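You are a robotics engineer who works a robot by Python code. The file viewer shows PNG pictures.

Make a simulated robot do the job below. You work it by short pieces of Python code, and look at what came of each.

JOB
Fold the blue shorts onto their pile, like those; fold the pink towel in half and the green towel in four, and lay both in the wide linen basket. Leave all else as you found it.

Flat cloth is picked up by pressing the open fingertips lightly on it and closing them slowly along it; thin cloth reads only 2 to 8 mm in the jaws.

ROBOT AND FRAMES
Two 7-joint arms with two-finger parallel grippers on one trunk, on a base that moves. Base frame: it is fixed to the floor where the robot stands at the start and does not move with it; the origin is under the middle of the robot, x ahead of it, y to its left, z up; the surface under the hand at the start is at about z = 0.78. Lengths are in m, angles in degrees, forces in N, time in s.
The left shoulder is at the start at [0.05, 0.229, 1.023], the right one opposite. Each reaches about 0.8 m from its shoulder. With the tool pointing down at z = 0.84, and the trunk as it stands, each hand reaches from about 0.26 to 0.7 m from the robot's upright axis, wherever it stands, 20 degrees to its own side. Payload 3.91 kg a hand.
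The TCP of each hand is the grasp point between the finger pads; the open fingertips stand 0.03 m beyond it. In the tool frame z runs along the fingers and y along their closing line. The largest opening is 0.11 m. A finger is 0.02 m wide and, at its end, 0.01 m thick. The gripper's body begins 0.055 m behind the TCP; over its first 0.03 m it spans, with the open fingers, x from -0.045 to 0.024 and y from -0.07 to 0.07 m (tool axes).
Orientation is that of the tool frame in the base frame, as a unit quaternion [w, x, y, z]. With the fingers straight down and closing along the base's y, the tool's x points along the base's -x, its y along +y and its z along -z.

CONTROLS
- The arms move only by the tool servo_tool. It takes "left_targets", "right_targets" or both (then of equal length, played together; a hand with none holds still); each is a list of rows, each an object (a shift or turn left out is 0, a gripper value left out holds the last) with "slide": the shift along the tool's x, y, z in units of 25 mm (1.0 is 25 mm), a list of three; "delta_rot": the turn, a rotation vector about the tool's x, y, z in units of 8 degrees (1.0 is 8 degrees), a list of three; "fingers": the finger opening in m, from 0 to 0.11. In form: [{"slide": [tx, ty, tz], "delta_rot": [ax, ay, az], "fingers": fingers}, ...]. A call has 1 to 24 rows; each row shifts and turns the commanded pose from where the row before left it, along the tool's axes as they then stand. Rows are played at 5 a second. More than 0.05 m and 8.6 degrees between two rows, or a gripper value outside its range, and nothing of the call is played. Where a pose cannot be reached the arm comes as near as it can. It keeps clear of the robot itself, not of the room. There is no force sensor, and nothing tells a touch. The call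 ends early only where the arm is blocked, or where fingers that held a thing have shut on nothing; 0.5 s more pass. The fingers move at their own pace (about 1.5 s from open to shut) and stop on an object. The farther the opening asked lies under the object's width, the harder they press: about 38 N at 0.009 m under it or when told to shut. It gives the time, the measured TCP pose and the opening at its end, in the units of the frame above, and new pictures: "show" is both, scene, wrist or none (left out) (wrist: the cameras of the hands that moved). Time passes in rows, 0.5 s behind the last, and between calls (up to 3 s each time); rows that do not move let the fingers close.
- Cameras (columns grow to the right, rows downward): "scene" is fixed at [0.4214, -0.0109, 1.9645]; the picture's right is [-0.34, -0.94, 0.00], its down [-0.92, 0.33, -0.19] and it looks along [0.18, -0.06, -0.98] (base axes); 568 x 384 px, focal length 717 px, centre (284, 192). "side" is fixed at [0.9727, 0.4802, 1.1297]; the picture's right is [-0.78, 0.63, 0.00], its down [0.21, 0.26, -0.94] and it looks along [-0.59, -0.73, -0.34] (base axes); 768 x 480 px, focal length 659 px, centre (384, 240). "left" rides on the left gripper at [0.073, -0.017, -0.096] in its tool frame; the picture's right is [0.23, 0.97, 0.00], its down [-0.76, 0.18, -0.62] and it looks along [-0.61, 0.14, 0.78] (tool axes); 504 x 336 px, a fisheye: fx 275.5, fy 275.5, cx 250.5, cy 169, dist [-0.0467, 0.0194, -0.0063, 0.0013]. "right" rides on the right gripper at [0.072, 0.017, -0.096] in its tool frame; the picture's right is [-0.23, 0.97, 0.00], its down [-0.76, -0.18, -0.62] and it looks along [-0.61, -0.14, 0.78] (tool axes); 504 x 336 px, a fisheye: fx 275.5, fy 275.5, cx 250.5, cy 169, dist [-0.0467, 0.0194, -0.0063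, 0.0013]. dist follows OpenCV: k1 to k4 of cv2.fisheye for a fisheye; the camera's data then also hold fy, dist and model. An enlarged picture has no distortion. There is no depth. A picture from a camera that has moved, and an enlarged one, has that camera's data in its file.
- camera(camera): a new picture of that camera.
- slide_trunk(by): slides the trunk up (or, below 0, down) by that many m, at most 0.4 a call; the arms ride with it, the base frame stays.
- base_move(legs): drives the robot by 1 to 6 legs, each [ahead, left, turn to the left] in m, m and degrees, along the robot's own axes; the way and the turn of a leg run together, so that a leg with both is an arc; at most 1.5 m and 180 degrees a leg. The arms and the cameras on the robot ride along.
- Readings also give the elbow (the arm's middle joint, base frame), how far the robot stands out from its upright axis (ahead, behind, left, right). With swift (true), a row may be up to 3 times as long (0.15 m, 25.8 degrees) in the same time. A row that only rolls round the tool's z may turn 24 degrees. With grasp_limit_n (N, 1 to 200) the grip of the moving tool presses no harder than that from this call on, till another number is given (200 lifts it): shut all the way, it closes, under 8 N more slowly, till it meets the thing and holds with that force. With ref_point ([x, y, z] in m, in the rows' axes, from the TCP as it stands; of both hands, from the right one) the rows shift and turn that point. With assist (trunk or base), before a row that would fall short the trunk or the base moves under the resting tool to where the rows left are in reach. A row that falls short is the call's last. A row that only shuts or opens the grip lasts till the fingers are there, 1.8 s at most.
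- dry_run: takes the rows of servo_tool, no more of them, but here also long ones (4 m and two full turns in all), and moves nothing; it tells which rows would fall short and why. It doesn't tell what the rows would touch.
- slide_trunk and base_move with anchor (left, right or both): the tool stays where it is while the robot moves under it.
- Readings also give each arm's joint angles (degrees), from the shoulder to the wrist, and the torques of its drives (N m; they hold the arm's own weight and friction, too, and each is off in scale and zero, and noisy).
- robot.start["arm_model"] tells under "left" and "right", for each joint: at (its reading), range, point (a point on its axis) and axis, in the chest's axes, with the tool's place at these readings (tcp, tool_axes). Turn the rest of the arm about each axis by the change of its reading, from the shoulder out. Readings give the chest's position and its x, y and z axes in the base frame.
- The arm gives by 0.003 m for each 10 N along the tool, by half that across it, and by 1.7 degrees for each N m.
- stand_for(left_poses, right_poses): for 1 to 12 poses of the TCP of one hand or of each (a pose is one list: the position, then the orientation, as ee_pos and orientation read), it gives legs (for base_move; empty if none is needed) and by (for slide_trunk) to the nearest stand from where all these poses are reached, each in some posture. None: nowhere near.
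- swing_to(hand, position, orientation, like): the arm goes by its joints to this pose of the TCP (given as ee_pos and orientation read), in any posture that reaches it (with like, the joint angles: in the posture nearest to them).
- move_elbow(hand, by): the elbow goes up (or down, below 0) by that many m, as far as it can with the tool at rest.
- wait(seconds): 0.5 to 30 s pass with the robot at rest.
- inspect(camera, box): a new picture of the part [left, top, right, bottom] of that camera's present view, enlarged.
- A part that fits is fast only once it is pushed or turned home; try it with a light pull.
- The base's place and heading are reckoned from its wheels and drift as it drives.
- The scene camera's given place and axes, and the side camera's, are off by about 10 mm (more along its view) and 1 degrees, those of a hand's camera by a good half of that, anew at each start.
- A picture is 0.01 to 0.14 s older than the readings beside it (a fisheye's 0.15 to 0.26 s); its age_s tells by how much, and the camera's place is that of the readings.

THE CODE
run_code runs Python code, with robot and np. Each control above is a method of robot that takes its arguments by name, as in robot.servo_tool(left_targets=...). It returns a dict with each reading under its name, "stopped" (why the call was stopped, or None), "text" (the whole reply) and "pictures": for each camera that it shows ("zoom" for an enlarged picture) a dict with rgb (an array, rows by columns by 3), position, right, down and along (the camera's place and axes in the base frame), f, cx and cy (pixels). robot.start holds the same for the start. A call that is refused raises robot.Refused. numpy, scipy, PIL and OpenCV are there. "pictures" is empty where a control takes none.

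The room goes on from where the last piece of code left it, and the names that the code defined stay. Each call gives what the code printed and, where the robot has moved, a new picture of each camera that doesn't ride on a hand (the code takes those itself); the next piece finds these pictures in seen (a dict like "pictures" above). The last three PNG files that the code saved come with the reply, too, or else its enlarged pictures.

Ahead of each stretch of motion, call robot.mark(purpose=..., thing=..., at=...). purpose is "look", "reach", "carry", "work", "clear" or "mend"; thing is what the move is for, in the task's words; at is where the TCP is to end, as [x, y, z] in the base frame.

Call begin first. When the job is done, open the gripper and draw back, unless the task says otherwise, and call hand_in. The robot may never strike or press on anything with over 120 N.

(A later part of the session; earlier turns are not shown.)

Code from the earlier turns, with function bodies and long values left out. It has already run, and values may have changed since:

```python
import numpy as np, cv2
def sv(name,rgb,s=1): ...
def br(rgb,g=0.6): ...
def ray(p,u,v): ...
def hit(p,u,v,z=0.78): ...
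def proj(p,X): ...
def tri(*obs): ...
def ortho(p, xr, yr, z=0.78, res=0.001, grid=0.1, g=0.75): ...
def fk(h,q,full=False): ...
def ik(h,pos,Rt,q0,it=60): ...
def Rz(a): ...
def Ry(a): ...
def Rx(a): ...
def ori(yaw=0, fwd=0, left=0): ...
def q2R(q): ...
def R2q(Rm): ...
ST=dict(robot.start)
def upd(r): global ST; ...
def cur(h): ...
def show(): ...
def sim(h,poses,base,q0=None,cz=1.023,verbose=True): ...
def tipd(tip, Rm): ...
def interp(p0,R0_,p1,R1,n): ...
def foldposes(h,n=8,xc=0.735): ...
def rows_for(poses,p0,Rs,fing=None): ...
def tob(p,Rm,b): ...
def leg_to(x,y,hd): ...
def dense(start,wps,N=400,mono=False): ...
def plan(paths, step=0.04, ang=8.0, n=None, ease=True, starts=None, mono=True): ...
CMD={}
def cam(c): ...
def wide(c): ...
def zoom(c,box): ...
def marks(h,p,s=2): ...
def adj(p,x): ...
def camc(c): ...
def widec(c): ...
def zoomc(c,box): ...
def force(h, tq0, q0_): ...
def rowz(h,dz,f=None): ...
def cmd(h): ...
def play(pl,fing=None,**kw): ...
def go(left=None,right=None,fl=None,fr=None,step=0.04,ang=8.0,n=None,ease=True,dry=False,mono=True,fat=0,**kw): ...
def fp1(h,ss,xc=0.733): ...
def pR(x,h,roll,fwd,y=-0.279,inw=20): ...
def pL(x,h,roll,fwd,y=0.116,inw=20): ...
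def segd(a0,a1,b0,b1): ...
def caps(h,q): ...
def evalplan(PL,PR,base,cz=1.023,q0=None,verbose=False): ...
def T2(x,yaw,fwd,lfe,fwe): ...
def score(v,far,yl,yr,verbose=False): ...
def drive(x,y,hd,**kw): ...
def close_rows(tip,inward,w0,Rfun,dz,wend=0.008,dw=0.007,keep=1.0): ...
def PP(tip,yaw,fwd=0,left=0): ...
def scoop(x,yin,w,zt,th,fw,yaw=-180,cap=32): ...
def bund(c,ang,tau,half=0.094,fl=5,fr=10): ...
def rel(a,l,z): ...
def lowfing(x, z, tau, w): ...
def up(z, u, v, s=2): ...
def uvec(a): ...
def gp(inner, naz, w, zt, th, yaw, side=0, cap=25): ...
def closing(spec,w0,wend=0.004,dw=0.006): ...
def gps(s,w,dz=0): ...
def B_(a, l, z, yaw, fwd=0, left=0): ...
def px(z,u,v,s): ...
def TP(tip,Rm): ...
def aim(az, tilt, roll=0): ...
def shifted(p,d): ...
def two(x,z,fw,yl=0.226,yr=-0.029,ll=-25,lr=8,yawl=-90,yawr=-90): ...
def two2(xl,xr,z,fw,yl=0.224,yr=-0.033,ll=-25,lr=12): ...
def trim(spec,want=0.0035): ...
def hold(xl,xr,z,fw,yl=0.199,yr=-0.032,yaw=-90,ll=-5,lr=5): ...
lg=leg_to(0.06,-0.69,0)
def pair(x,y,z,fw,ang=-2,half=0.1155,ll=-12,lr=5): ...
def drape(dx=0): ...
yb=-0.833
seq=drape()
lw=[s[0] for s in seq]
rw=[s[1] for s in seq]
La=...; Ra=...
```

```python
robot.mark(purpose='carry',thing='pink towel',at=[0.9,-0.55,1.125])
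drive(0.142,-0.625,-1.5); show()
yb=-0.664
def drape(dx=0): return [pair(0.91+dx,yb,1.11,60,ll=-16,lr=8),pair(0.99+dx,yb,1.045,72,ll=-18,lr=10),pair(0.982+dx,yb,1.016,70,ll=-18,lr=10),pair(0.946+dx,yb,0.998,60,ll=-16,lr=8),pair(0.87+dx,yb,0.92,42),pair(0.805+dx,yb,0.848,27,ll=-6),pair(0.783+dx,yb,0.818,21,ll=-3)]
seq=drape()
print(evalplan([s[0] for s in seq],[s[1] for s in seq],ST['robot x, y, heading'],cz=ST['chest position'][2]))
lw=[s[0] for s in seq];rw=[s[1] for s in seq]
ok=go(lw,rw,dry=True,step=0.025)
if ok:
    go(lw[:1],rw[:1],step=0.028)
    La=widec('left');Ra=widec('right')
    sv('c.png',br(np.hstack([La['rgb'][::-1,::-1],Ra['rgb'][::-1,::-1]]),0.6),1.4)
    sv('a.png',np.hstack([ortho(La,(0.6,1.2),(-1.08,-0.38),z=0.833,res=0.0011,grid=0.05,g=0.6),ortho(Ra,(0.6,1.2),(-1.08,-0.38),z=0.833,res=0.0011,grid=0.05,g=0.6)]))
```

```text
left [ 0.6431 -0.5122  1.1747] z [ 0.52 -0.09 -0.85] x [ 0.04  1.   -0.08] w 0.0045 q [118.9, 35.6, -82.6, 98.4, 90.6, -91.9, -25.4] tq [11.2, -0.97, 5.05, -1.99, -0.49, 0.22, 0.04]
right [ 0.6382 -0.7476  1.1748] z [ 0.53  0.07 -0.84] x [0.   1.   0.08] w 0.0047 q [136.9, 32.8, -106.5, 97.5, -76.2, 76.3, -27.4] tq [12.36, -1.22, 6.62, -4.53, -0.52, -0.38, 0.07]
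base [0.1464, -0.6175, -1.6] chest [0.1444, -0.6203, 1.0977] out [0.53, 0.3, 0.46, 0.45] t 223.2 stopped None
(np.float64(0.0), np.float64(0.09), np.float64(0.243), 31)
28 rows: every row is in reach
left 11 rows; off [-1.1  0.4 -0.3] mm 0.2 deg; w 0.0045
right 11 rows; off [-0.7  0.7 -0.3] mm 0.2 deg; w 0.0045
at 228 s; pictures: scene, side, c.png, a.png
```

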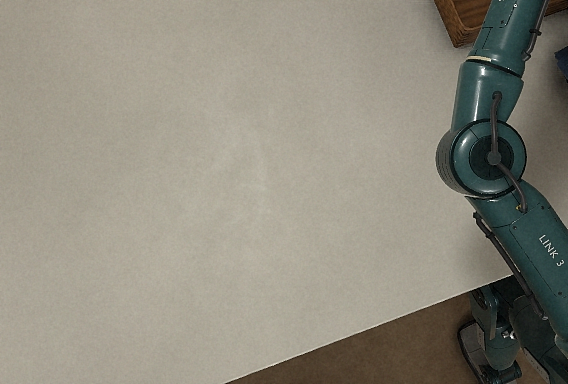

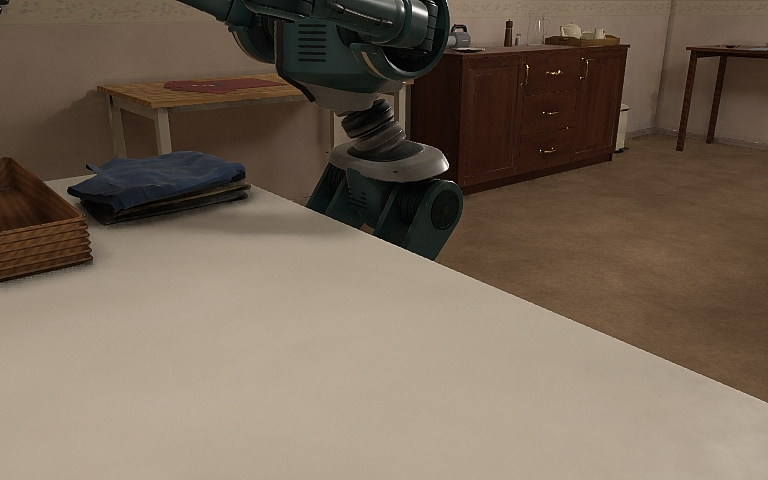

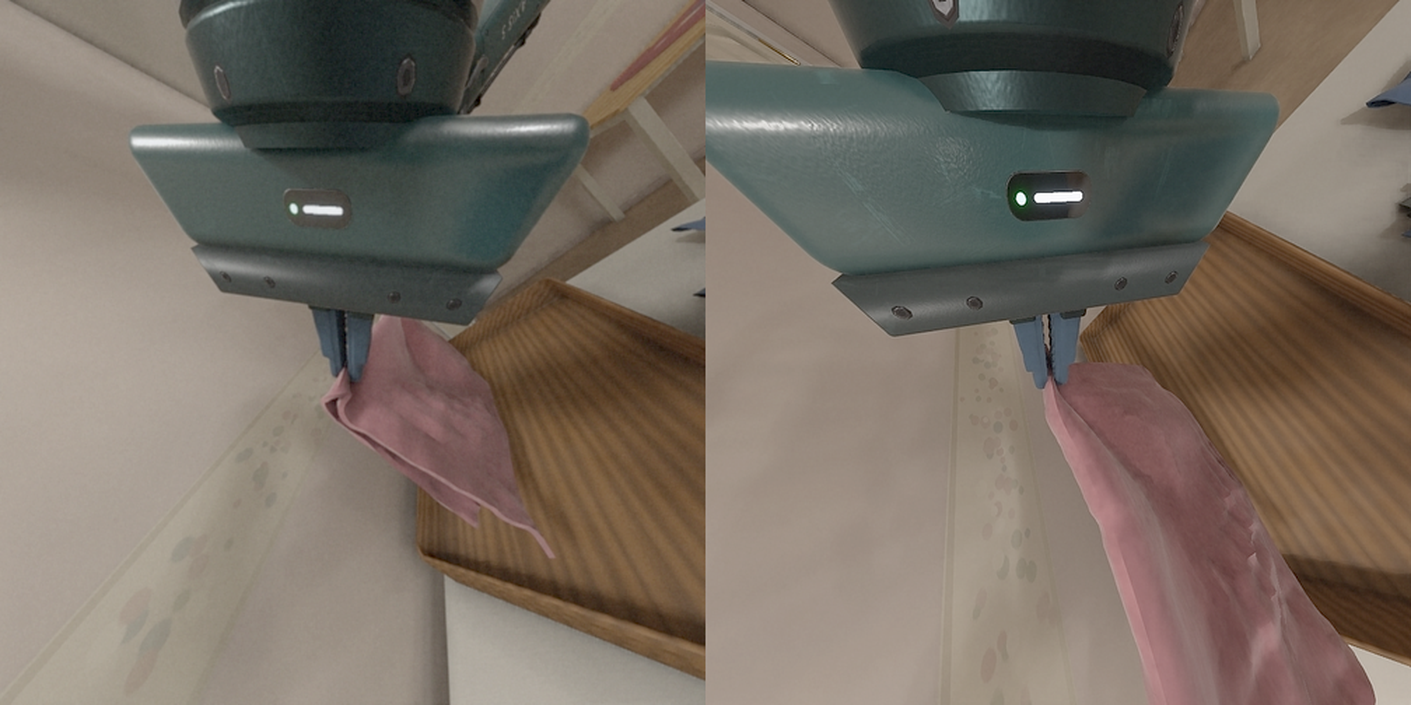

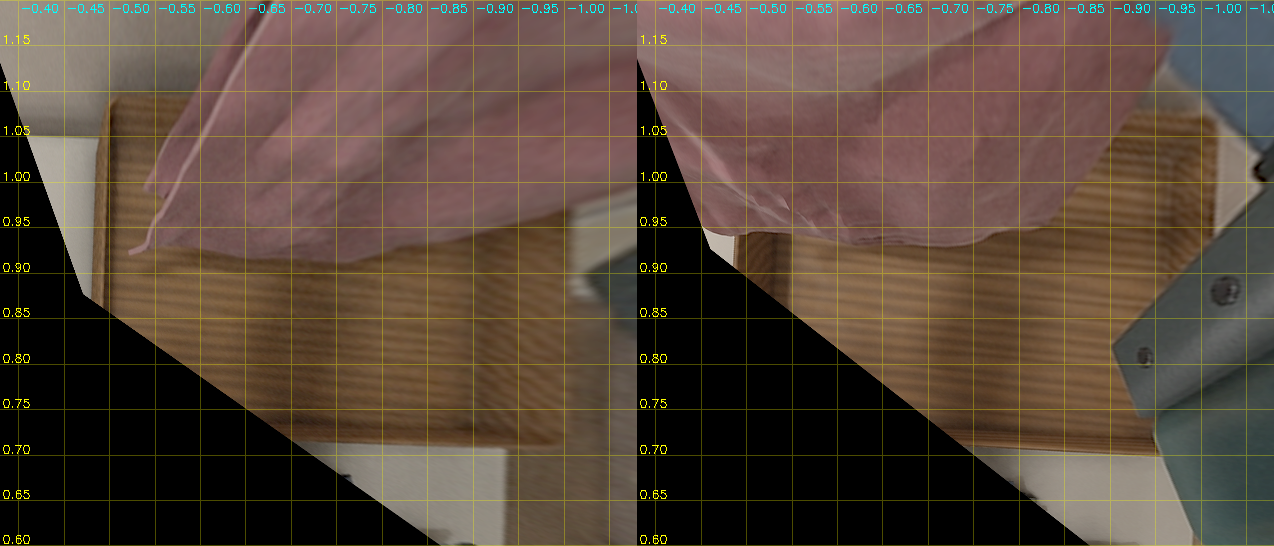

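```python
yb=-0.668; seq=drape()
lw=[s[0] for s in seq];rw=[s[1] for s in seq]
if go(lw[1:],rw[1:],dry=True,step=0.02):
    robot.mark(purpose='carry',thing='pink towel',at=[float(v) for v in lw[-1][0]])
    go(lw[1:],rw[1:],step=0.02); show()
    La=widec('left');Ra=widec('right')
    sv('c.png',br(np.hstack([La['rgb'][::-1,::-1],Ra['rgb'][::-1,::-1]]),0.6),1.4)
    sv('a.png',np.hstack([ortho(La,(0.6,1.2),(-1.08,-0.38),z=0.795,res=0.0011,grid=0.05,g=0.6),ortho(Ra,(0.6,1.2),(-1.08,-0.38),z=0.795,res=0.0011,grid=0.05,g=0.6)]))
    sv('b.png',br(zoom('side',[0,80,200,290])['rgb'],0.6),1.3)
```

```text
22 rows: every row is in reach
left 22 rows; off [-0.3 -0.   0.4] mm 0.3 deg; w 0.004
right 22 rows; off [-0.3  0.7  0.1] mm 0.1 deg; w 0.0045
left [ 0.776  -0.5507  0.8464] z [ 0.35 -0.06 -0.93] x [ 0.05  1.   -0.05] w 0.004 q [85.0, 18.0, -95.7, 65.9, 74.0, -65.8, -38.1] tq [14.66, -0.22, 4.74, -0.18, -0.17, 0.02, 0.05]
right [ 0.7678 -0.7849  0.846 ] z [ 0.36  0.07 -0.93] x [0.02 1.   0.09] w 0.0045 q [97.2, 24.1, -117.5, 71.0, -88.3, 51.3, -40.3] tq [18.06, -1.0, 6.8, -2.0, -0.14, -0.23, 0.08]
base [0.1464, -0.6171, -1.6] chest [0.1445, -0.6202, 1.0968] out [0.66, 0.3, 0.37, 0.41] t 234.7 stopped None
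at 235 s; pictures: scene, side, c.png, a.png, b.png
```

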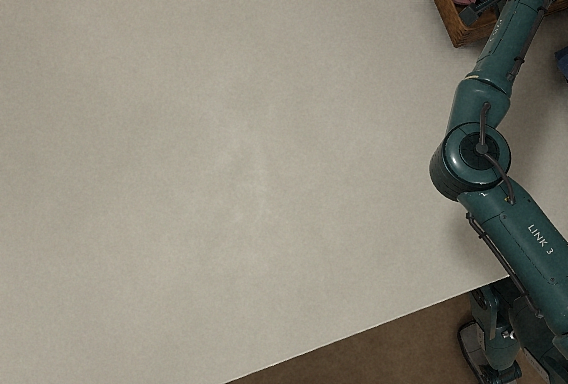

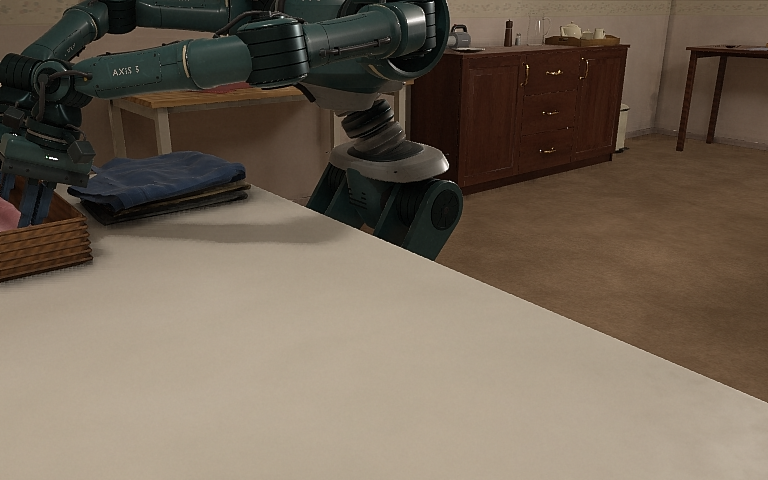

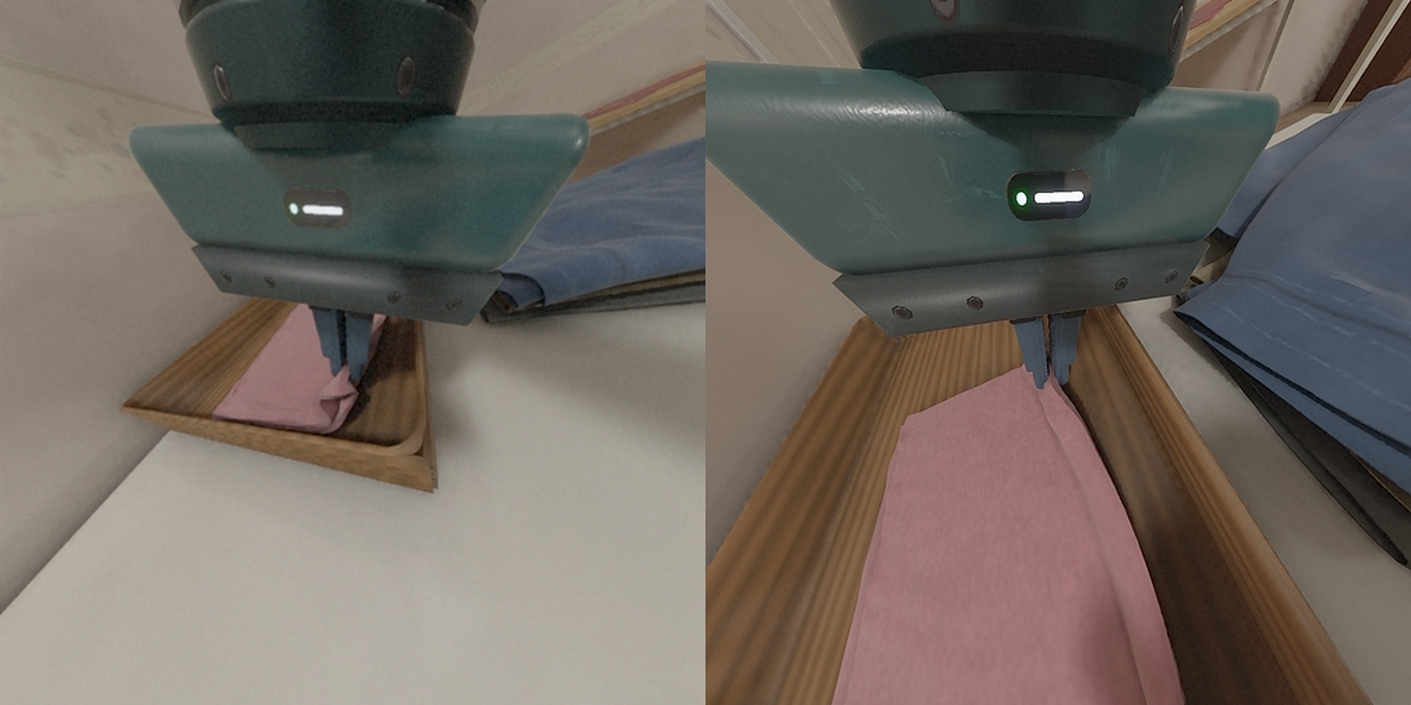

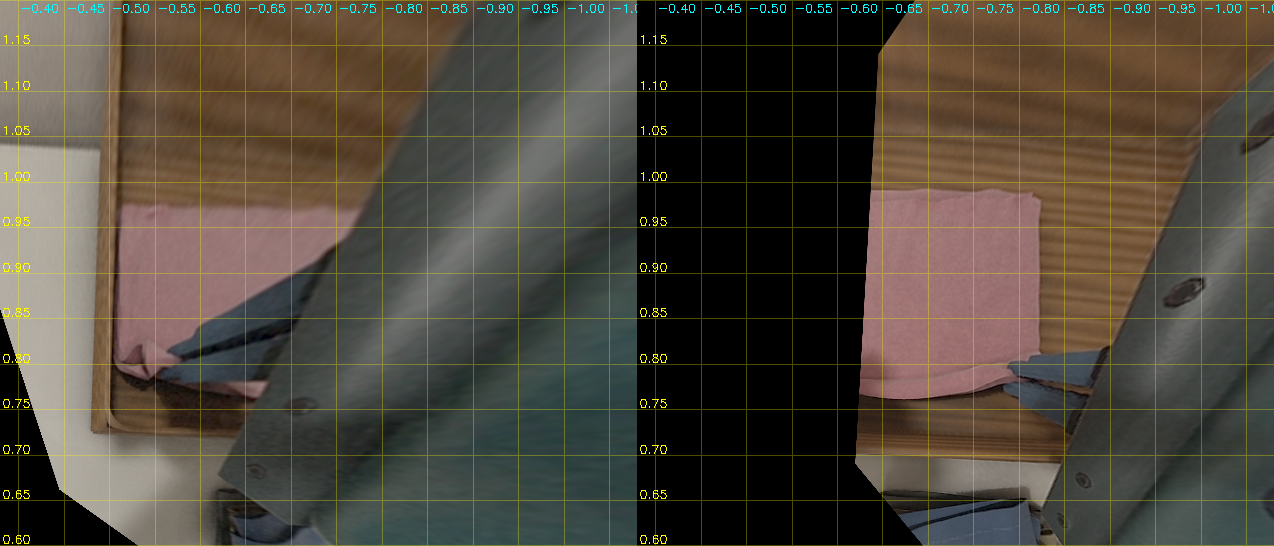

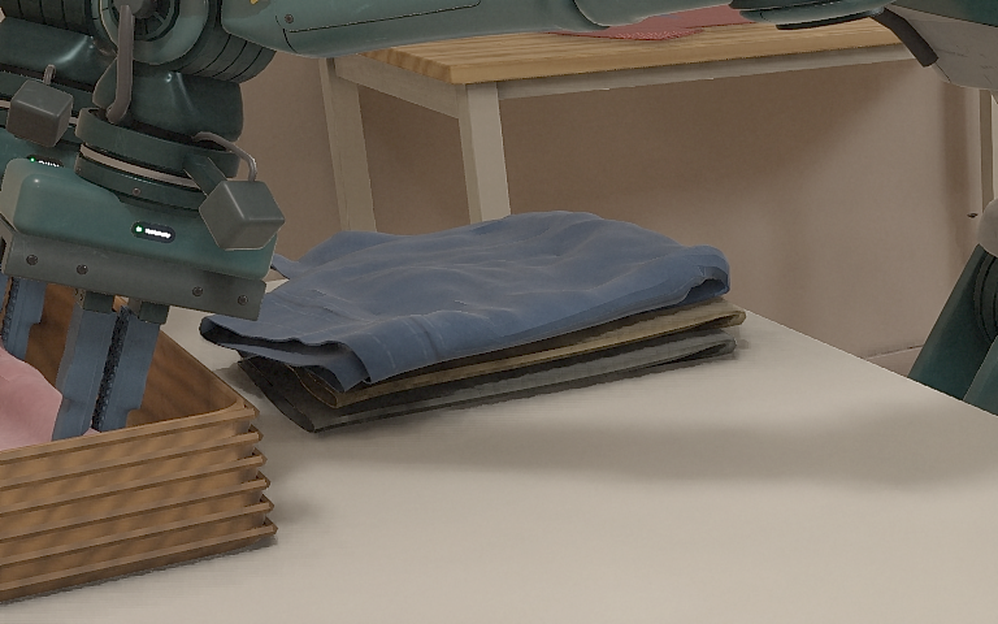

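```python
import inspect as _i
show()
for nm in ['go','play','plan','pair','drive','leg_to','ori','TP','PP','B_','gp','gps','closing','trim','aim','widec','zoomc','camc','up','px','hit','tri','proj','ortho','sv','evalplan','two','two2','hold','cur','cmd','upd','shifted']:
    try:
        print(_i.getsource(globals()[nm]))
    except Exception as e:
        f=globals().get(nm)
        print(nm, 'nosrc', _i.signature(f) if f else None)
```

```text
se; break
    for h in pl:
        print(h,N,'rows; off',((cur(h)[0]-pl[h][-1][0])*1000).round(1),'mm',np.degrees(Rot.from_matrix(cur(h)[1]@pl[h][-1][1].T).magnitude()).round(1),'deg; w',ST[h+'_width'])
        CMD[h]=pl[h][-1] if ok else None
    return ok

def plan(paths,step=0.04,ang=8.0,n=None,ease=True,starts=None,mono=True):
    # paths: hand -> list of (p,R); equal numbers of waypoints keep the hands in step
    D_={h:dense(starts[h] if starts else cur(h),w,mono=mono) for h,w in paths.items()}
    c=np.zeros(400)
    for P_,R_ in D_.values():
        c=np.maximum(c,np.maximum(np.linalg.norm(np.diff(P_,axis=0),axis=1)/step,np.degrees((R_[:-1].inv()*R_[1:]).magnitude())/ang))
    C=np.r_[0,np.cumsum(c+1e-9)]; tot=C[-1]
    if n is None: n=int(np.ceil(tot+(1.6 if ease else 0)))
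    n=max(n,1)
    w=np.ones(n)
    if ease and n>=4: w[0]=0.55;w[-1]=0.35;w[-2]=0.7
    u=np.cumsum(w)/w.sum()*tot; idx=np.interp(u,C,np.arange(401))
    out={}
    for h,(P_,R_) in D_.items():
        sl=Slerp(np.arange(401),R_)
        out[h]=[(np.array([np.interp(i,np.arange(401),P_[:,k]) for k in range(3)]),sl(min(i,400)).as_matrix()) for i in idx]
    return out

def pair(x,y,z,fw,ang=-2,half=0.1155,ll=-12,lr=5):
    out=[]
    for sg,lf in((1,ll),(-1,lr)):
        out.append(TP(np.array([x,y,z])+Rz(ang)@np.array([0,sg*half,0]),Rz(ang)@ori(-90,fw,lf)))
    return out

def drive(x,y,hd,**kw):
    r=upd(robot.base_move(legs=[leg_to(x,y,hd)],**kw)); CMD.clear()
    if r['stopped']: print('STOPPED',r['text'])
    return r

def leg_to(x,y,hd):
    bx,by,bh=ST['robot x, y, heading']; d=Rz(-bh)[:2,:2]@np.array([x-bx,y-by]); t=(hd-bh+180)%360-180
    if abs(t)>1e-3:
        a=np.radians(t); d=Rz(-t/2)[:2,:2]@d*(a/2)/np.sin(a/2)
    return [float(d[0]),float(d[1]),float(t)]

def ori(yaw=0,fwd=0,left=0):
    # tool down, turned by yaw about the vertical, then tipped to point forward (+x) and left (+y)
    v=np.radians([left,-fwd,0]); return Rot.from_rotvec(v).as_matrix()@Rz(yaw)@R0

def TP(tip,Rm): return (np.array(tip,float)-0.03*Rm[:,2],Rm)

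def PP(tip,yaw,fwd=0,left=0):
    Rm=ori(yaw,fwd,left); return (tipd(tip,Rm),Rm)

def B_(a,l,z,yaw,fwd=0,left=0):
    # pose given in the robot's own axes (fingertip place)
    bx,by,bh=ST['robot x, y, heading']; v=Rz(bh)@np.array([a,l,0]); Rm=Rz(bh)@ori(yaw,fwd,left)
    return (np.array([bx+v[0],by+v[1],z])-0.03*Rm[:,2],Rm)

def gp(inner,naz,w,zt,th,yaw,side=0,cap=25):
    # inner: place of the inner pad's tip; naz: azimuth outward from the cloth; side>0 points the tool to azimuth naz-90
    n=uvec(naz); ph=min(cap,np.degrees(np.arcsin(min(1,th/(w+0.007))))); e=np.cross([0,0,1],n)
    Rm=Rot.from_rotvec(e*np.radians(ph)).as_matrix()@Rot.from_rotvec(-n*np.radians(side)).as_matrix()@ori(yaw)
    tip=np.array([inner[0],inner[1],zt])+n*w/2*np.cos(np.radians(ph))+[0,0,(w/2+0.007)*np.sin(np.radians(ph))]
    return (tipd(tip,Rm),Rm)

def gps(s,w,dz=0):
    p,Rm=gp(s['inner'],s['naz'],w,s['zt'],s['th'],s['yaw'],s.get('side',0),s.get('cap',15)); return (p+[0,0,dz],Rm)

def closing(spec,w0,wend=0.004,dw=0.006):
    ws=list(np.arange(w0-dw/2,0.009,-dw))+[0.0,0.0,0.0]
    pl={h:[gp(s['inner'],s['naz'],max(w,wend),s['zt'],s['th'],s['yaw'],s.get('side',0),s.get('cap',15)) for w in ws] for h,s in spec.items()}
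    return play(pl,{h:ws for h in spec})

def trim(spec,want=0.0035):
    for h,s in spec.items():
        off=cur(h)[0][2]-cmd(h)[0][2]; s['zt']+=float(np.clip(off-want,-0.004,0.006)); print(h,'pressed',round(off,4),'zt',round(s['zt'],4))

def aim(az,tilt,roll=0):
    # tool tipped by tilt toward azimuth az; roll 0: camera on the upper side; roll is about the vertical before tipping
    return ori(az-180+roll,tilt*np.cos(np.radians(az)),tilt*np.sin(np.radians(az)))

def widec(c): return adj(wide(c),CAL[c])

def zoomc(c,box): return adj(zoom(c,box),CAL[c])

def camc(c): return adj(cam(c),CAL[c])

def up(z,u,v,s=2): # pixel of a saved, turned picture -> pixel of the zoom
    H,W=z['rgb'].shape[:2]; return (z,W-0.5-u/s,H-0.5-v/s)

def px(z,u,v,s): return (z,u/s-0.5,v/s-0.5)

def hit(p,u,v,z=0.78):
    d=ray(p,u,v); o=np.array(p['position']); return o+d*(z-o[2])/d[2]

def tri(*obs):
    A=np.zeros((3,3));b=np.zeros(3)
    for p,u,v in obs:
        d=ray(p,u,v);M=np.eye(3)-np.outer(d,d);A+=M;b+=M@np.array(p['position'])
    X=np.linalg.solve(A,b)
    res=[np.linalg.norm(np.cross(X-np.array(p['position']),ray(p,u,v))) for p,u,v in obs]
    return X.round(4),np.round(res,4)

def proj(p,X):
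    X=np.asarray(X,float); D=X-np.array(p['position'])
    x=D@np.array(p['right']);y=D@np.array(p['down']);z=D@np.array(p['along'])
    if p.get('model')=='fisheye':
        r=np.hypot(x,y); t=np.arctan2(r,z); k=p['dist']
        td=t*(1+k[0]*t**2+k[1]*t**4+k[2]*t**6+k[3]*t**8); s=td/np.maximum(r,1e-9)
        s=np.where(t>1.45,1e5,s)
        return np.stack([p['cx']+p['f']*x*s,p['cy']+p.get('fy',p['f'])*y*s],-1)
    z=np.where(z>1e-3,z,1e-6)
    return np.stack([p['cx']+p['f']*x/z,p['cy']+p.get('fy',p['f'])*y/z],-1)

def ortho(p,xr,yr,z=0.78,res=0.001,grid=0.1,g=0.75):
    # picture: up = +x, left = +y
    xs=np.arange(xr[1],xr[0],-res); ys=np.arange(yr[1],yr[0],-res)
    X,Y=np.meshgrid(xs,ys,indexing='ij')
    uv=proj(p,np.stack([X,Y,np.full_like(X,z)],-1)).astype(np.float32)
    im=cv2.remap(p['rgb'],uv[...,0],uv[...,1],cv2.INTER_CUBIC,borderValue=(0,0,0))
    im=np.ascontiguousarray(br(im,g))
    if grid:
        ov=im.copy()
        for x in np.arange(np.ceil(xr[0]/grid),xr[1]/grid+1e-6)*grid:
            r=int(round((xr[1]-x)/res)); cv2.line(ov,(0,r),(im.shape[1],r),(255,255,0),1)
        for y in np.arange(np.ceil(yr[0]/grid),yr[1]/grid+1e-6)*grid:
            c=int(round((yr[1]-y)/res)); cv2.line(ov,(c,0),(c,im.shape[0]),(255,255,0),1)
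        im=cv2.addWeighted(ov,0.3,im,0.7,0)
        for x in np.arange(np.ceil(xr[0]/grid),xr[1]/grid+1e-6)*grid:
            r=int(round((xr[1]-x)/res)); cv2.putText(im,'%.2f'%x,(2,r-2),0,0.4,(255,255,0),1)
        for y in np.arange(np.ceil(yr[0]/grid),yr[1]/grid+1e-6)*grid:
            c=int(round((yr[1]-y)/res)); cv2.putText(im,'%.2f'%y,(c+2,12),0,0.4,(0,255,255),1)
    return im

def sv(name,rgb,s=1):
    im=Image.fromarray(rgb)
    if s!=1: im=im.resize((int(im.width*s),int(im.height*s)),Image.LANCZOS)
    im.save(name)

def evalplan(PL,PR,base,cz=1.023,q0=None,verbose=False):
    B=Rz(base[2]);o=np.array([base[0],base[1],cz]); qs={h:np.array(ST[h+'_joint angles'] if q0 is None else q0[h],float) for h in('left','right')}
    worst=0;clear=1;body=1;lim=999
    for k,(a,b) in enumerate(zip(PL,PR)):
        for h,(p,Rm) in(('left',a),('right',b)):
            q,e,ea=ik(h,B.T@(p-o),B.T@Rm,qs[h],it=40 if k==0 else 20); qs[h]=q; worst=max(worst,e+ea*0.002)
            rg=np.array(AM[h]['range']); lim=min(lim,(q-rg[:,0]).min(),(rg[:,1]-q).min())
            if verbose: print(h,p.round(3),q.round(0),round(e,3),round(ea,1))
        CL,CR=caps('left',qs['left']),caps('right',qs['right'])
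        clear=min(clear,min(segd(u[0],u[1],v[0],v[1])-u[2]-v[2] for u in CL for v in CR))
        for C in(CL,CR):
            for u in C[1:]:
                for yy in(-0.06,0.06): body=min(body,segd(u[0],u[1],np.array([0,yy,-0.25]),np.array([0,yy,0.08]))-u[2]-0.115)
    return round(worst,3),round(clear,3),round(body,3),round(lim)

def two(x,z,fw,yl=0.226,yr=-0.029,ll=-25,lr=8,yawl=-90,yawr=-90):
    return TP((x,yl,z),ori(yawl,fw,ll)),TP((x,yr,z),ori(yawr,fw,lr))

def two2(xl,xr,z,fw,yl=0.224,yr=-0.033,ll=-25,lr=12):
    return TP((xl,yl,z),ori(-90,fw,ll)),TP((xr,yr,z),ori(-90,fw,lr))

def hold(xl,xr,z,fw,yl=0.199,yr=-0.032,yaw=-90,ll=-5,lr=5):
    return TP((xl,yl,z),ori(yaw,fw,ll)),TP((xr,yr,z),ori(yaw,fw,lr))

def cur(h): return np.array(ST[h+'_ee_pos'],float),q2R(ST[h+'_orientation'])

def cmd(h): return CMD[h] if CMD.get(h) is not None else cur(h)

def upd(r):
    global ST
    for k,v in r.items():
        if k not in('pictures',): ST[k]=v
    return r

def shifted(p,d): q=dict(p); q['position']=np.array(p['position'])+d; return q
at 235 s; pictures: none, as the robot has not moved
```

```python
show()
a=widec('left'); b=widec('right')
sv('a.png',np.hstack([br(a['rgb'],0.8)[::-1,::-1],br(b['rgb'],0.8)[::-1,::-1]]),1.3)
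s=cam('scene'); d=cam('side')
sv('b.png',s['rgb'],1.6); sv('c.png',d['rgb'],1.3)
```

```text
left [ 0.776  -0.5507  0.8464] z [ 0.35 -0.06 -0.93] x [ 0.05  1.   -0.05] w 0.004 q [85.0, 18.0, -95.7, 65.9, 74.0, -65.8, -38.1] tq [14.66, -0.22, 4.74, -0.18, -0.17, 0.02, 0.05]
right [ 0.7678 -0.7849  0.846 ] z [ 0.36  0.07 -0.93] x [0.02 1.   0.09] w 0.0045 q [97.2, 24.1, -117.5, 71.0, -88.3, 51.3, -40.3] tq [18.06, -1.0, 6.8, -2.0, -0.14, -0.23, 0.08]
base [0.1464, -0.6171, -1.6] chest [0.1445, -0.6202, 1.0968] out [0.66, 0.3, 0.37, 0.41] t 234.7 stopped None
at 235 s; pictures: a.png, b.png, c.png
```

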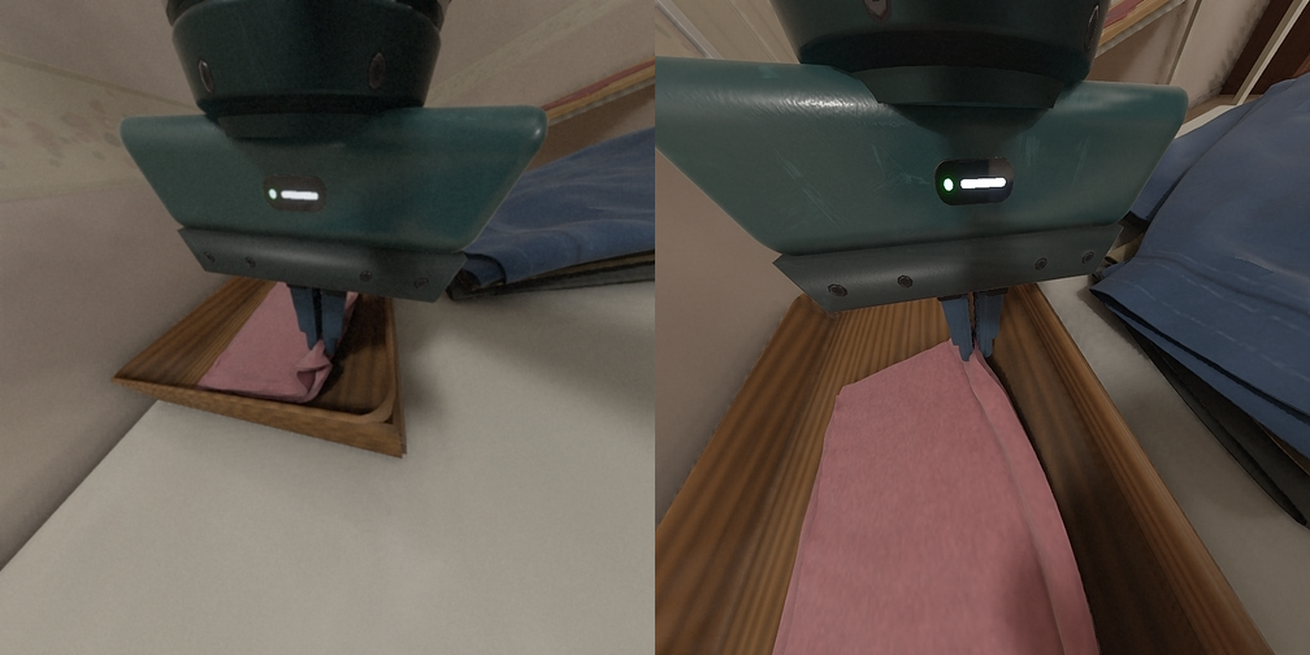

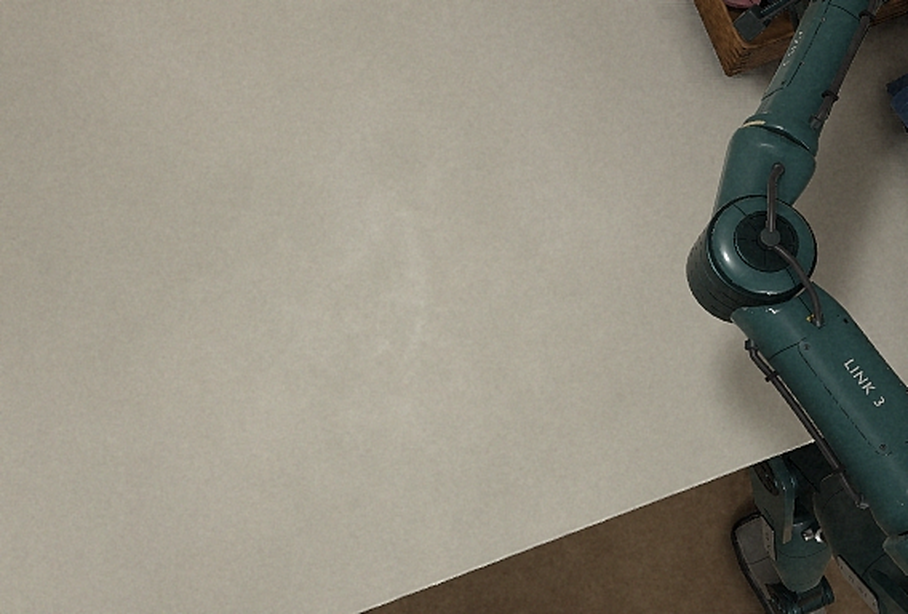

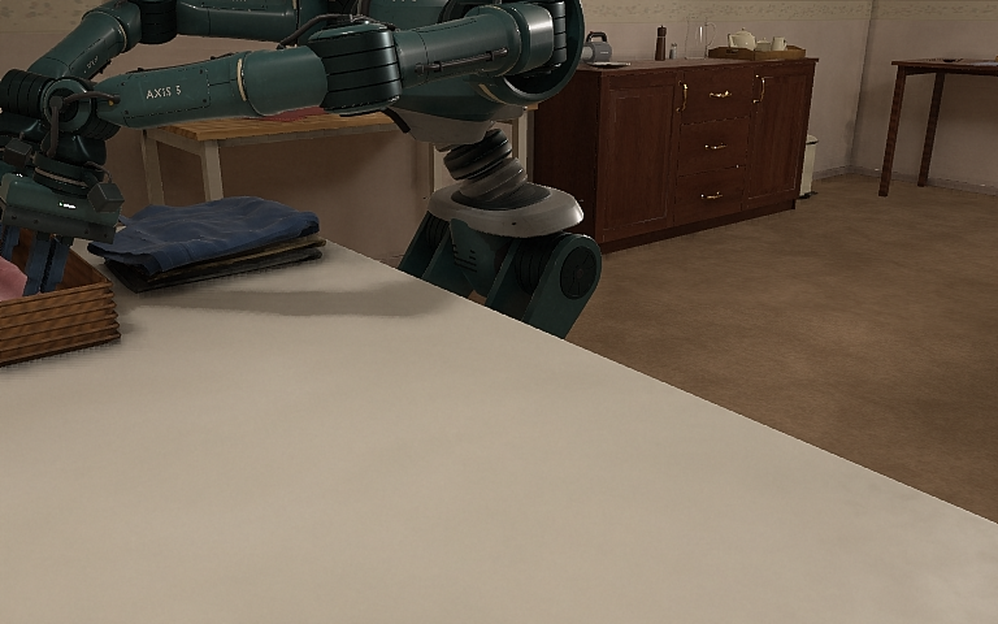

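```python
a=zoomc('left',[190,70,370,190]); b=zoomc('right',[150,70,330,190])
sv('a.png',br(a['rgb'],0.7)[::-1,::-1],1.5); sv('b.png',br(b['rgb'],0.7)[::-1,::-1],1.5)
print(a['rgb'].shape)
```

```text
(504, 504, 3)
at 235 s; pictures: a.png, b.png
```

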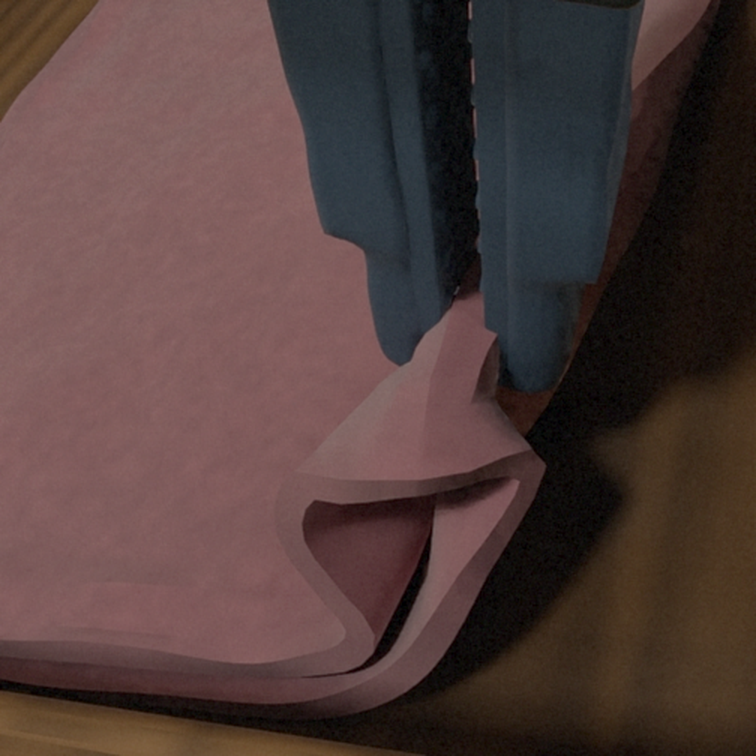

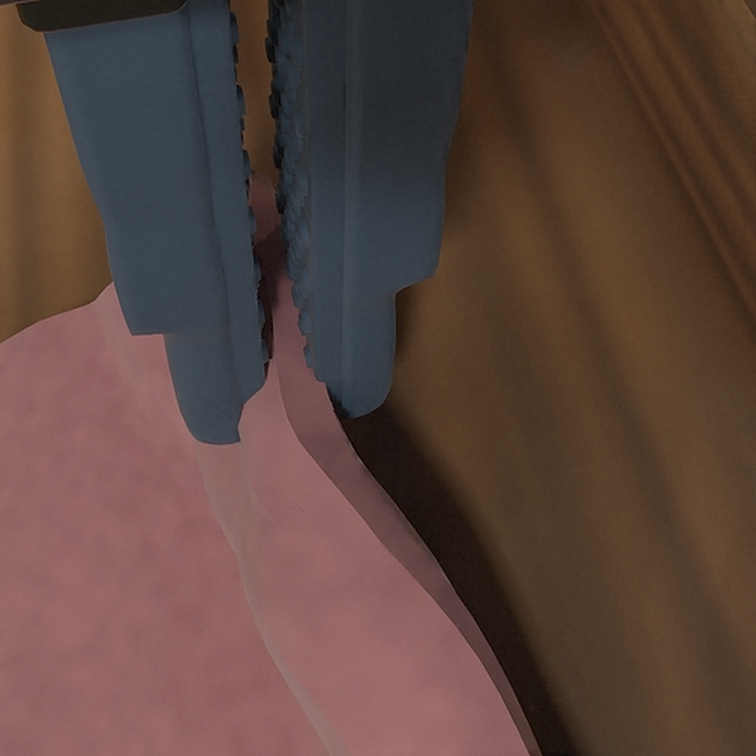

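```python
for uv in [(340,715),(340,660),(100,700),(540,465),(290,490)]:
    print(uv,hit(*up(a,*uv,1.5),z=0.795).round(3),hit(*up(a,*uv,1.5),z=0.815).round(3))
A=widec('left');Bw=widec('right')
sv('a.png',ortho(A,(0.62,1.12),(-0.9,-0.42),z=0.833,res=0.0007,grid=0.05))
sv('b.png',ortho(Bw,(0.62,1.12),(-1.05,-0.57),z=0.833,res=0.0007,grid=0.05))
sv('c.png',ortho(Bw,(0.62,1.12),(-1.05,-0.57),z=0.793,res=0.0007,grid=0.05))
```

```text
(340, 715) [ 0.806 -0.505  0.795] [ 0.794 -0.5    0.815]
(340, 660) [ 0.809 -0.513  0.795] [ 0.796 -0.506  0.815]
(100, 700) [ 0.847 -0.504  0.795] [ 0.829 -0.498  0.815]
(540, 465) [ 0.784 -0.543  0.795] [ 0.775 -0.531  0.815]
(290, 490) [ 0.827 -0.539  0.795] [ 0.812 -0.528  0.815]
at 235 s; pictures: a.png, b.png, c.png
```

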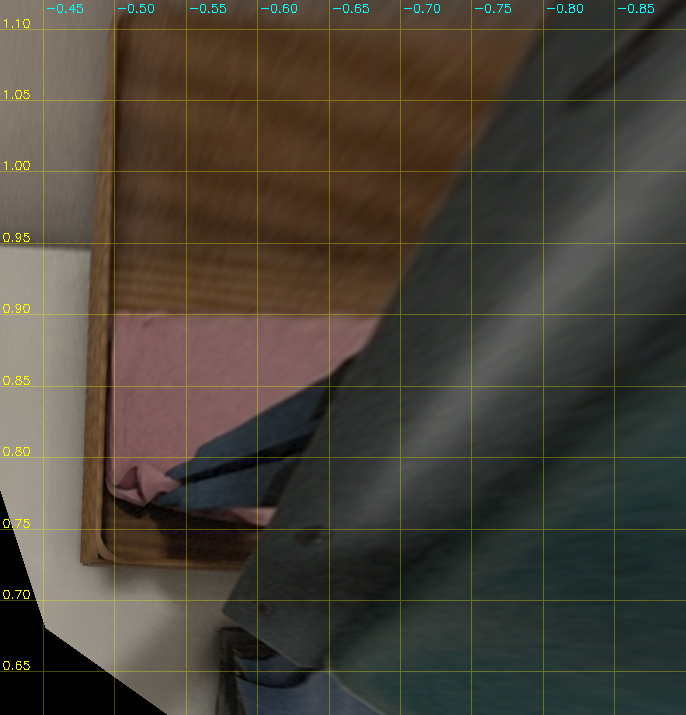

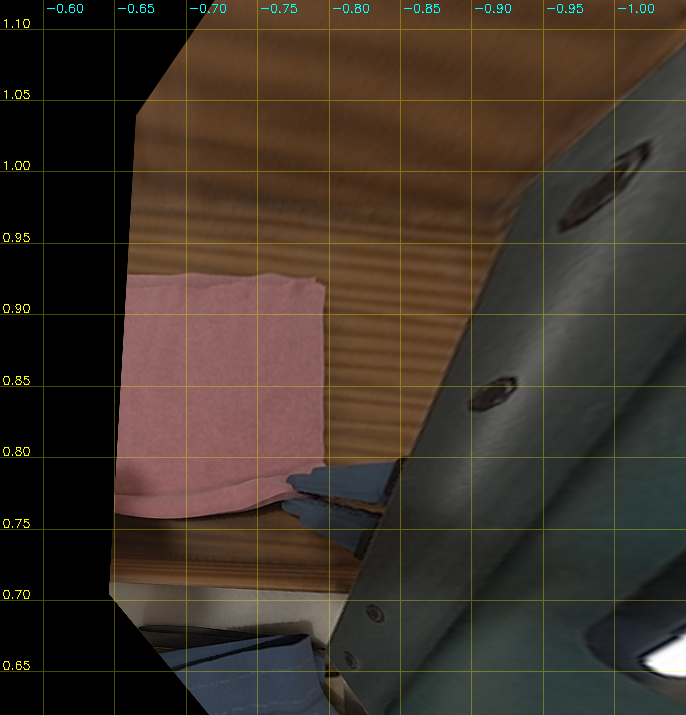

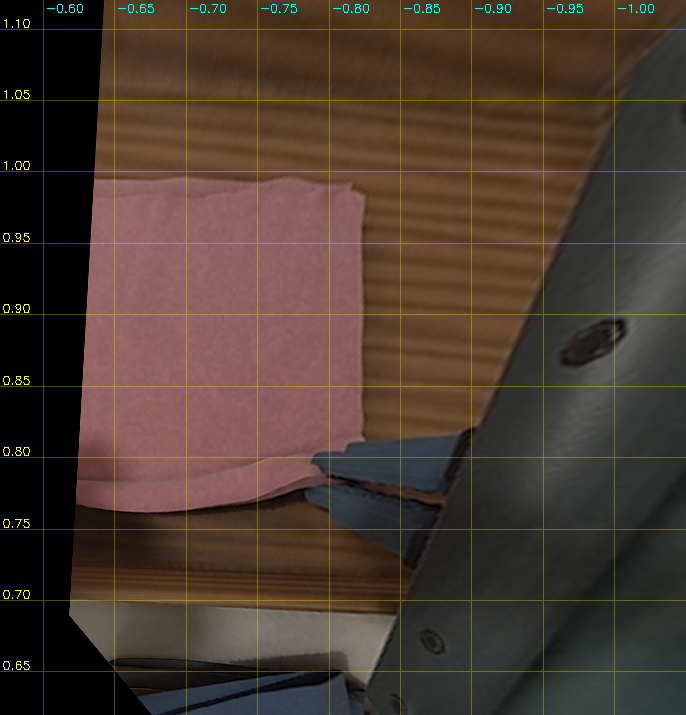

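```python
robot.mark(purpose='carry',thing='pink towel',at=[0.765,-0.668,0.836])
l,r=pair(0.768,-0.668,0.806,11,ll=-3)
print(go([l],[r],dry=True))
go([l],[r],n=4)
robot.mark(purpose='clear',thing='pink towel',at=[0.74,-0.668,0.97])
l2,r2=pair(0.776,-0.668,0.808,11,ll=-3)
go([l2],[r2],fl=0.024,fr=0.024,n=3,ease=False)
l3,r3=pair(0.772,-0.668,0.835,11,ll=-3); l4,r4=pair(0.775,-0.668,0.90,14,ll=-3)
go([l3,l4],[r3,r4],step=0.025,mono=False)
a=widec('left'); b=widec('right')
sv('a.png',np.hstack([br(a['rgb'],0.8)[::-1,::-1],br(b['rgb'],0.8)[::-1,::-1]]),1.3)
a1=zoomc('left',[170,60,370,220]); b1=zoomc('right',[130,60,330,220])
sv('b.png',np.hstack([br(a1['rgb'],0.7)[::-1,::-1],br(b1['rgb'],0.7)[::-1,::-1]]),1.3)
show()
```

```text
3 rows: every row is in reach
True
left 4 rows; off [-0.3  0.5 -0.1] mm 0.3 deg; w 0.004
right 4 rows; off [-0.1  0.2 -0. ] mm 0.2 deg; w 0.0045
left 3 rows; off [-0.5  0.6 -0.2] mm 0.3 deg; w 0.024
right 3 rows; off [-0.7  0.  -0.3] mm 0.2 deg; w 0.0235
left 6 rows; off [-0.7  1.2 -0.2] mm 0.2 deg; w 0.024
right 6 rows; off [-0.4  0.4 -0.2] mm 0.2 deg; w 0.0235
left [ 0.7711 -0.5496  0.9289] z [ 0.24 -0.06 -0.97] x [ 0.04  1.   -0.05] w 0.024 q [91.9, 16.4, -90.4, 61.6, 83.8, -79.0, -44.4] tq [14.01, -0.49, 4.61, -0.39, -0.14, 0.22, 0.07]
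right [ 0.7632 -0.7854  0.9288] z [ 0.24  0.08 -0.97] x [0.02 1.   0.09] w 0.0235 q [103.0, 23.7, -111.3, 66.6, -77.9, 66.7, -49.1] tq [18.11, -0.88, 7.3, -2.58, -0.03, -0.17, 0.03]
base [0.1464, -0.6171, -1.6] chest [0.1448, -0.6196, 1.0978] out [0.66, 0.3, 0.36, 0.41] t 238.8 stopped None
at 239 s; pictures: scene, side, a.png, b.png
```

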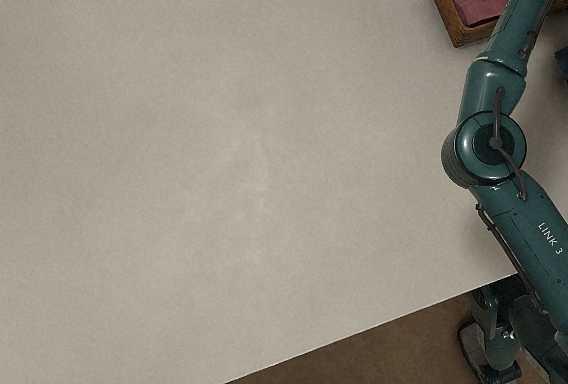

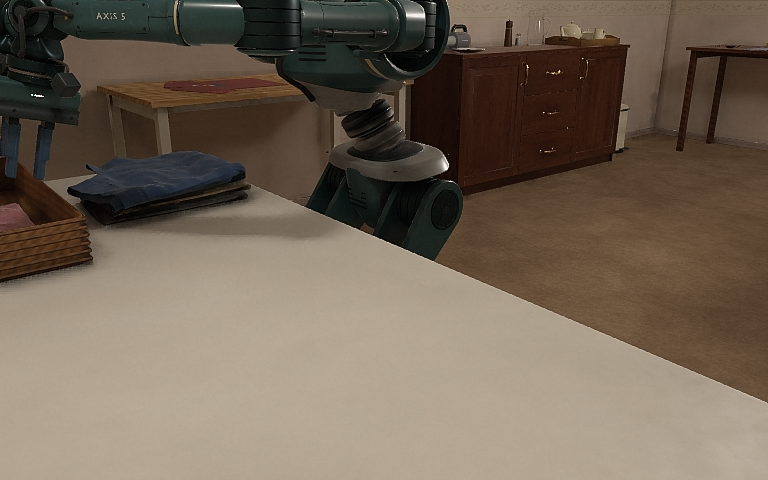

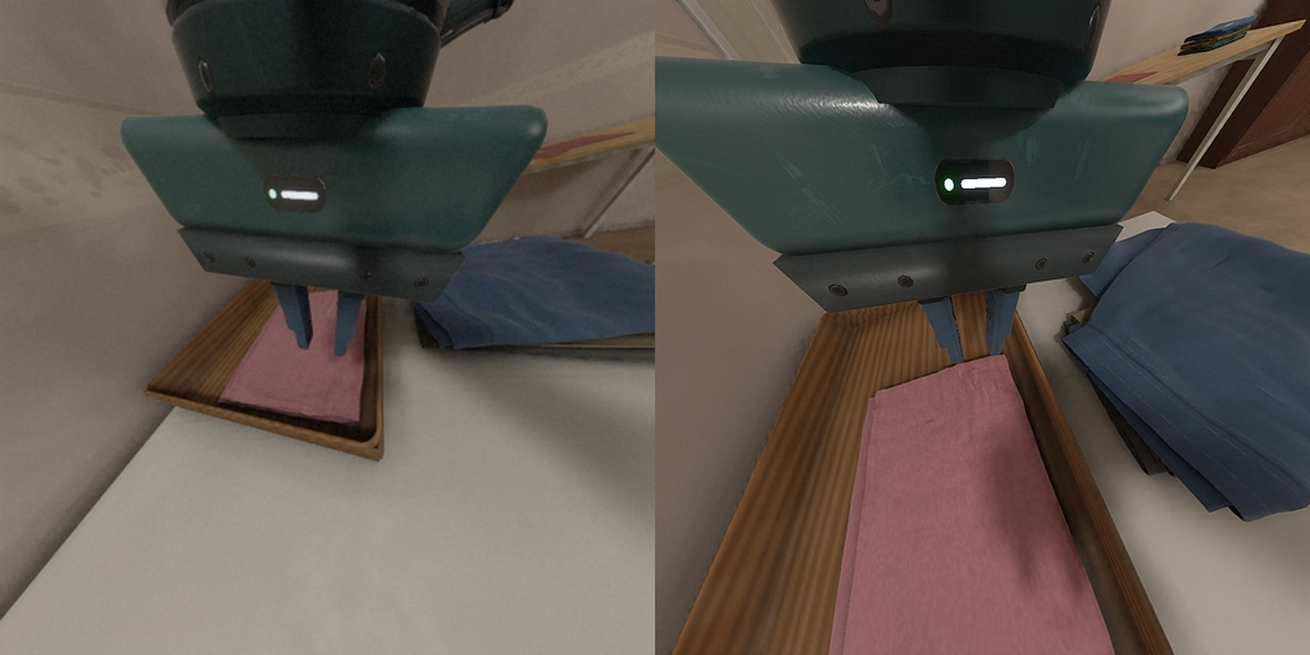

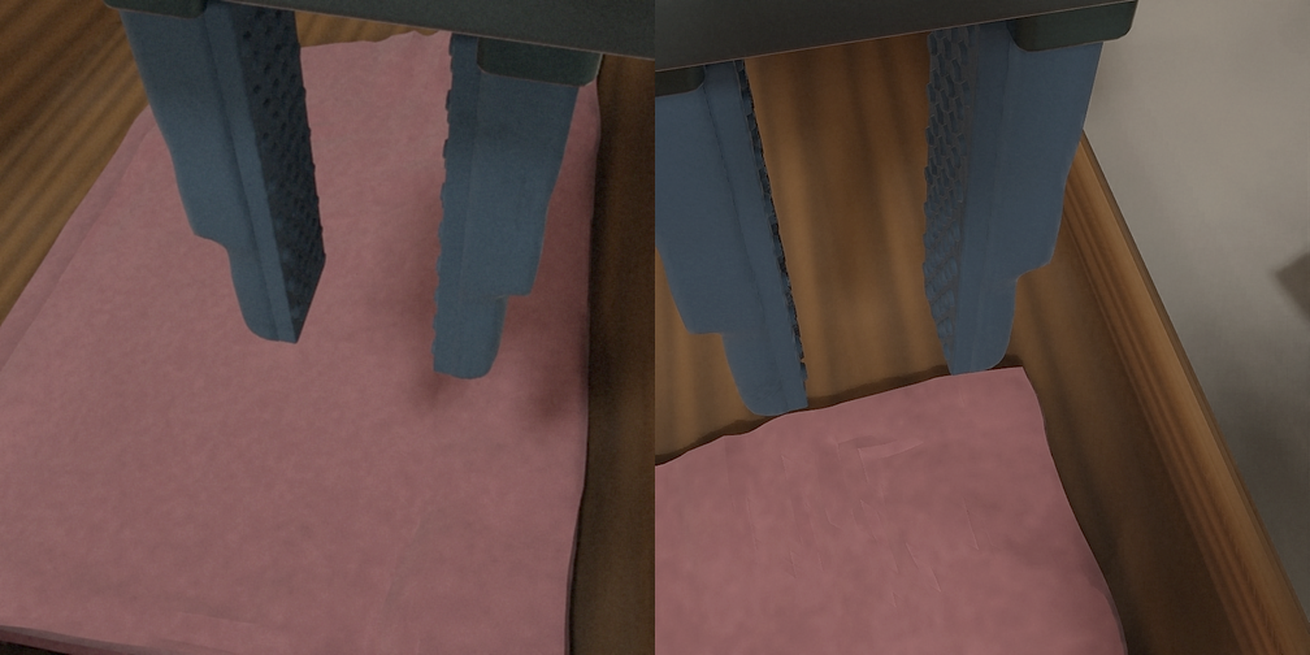

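```python
sv('a.png',np.hstack([ortho(a,(0.62,1.12),(-0.9,-0.42),z=0.795,res=0.0008,grid=0.05),ortho(b,(0.62,1.12),(-1.07,-0.57),z=0.795,res=0.0008,grid=0.05)]))
rc=camc('right')
sv('b.png',br(rc['rgb'],0.8)[::-1,::-1],2)
zz=zoomc('right',[60,260,160,336]); sv('c.png',br(zz['rgb'],0.7)[::-1,::-1],1.6)
```

```text
at 239 s; pictures: a.png, b.png, c.png
```

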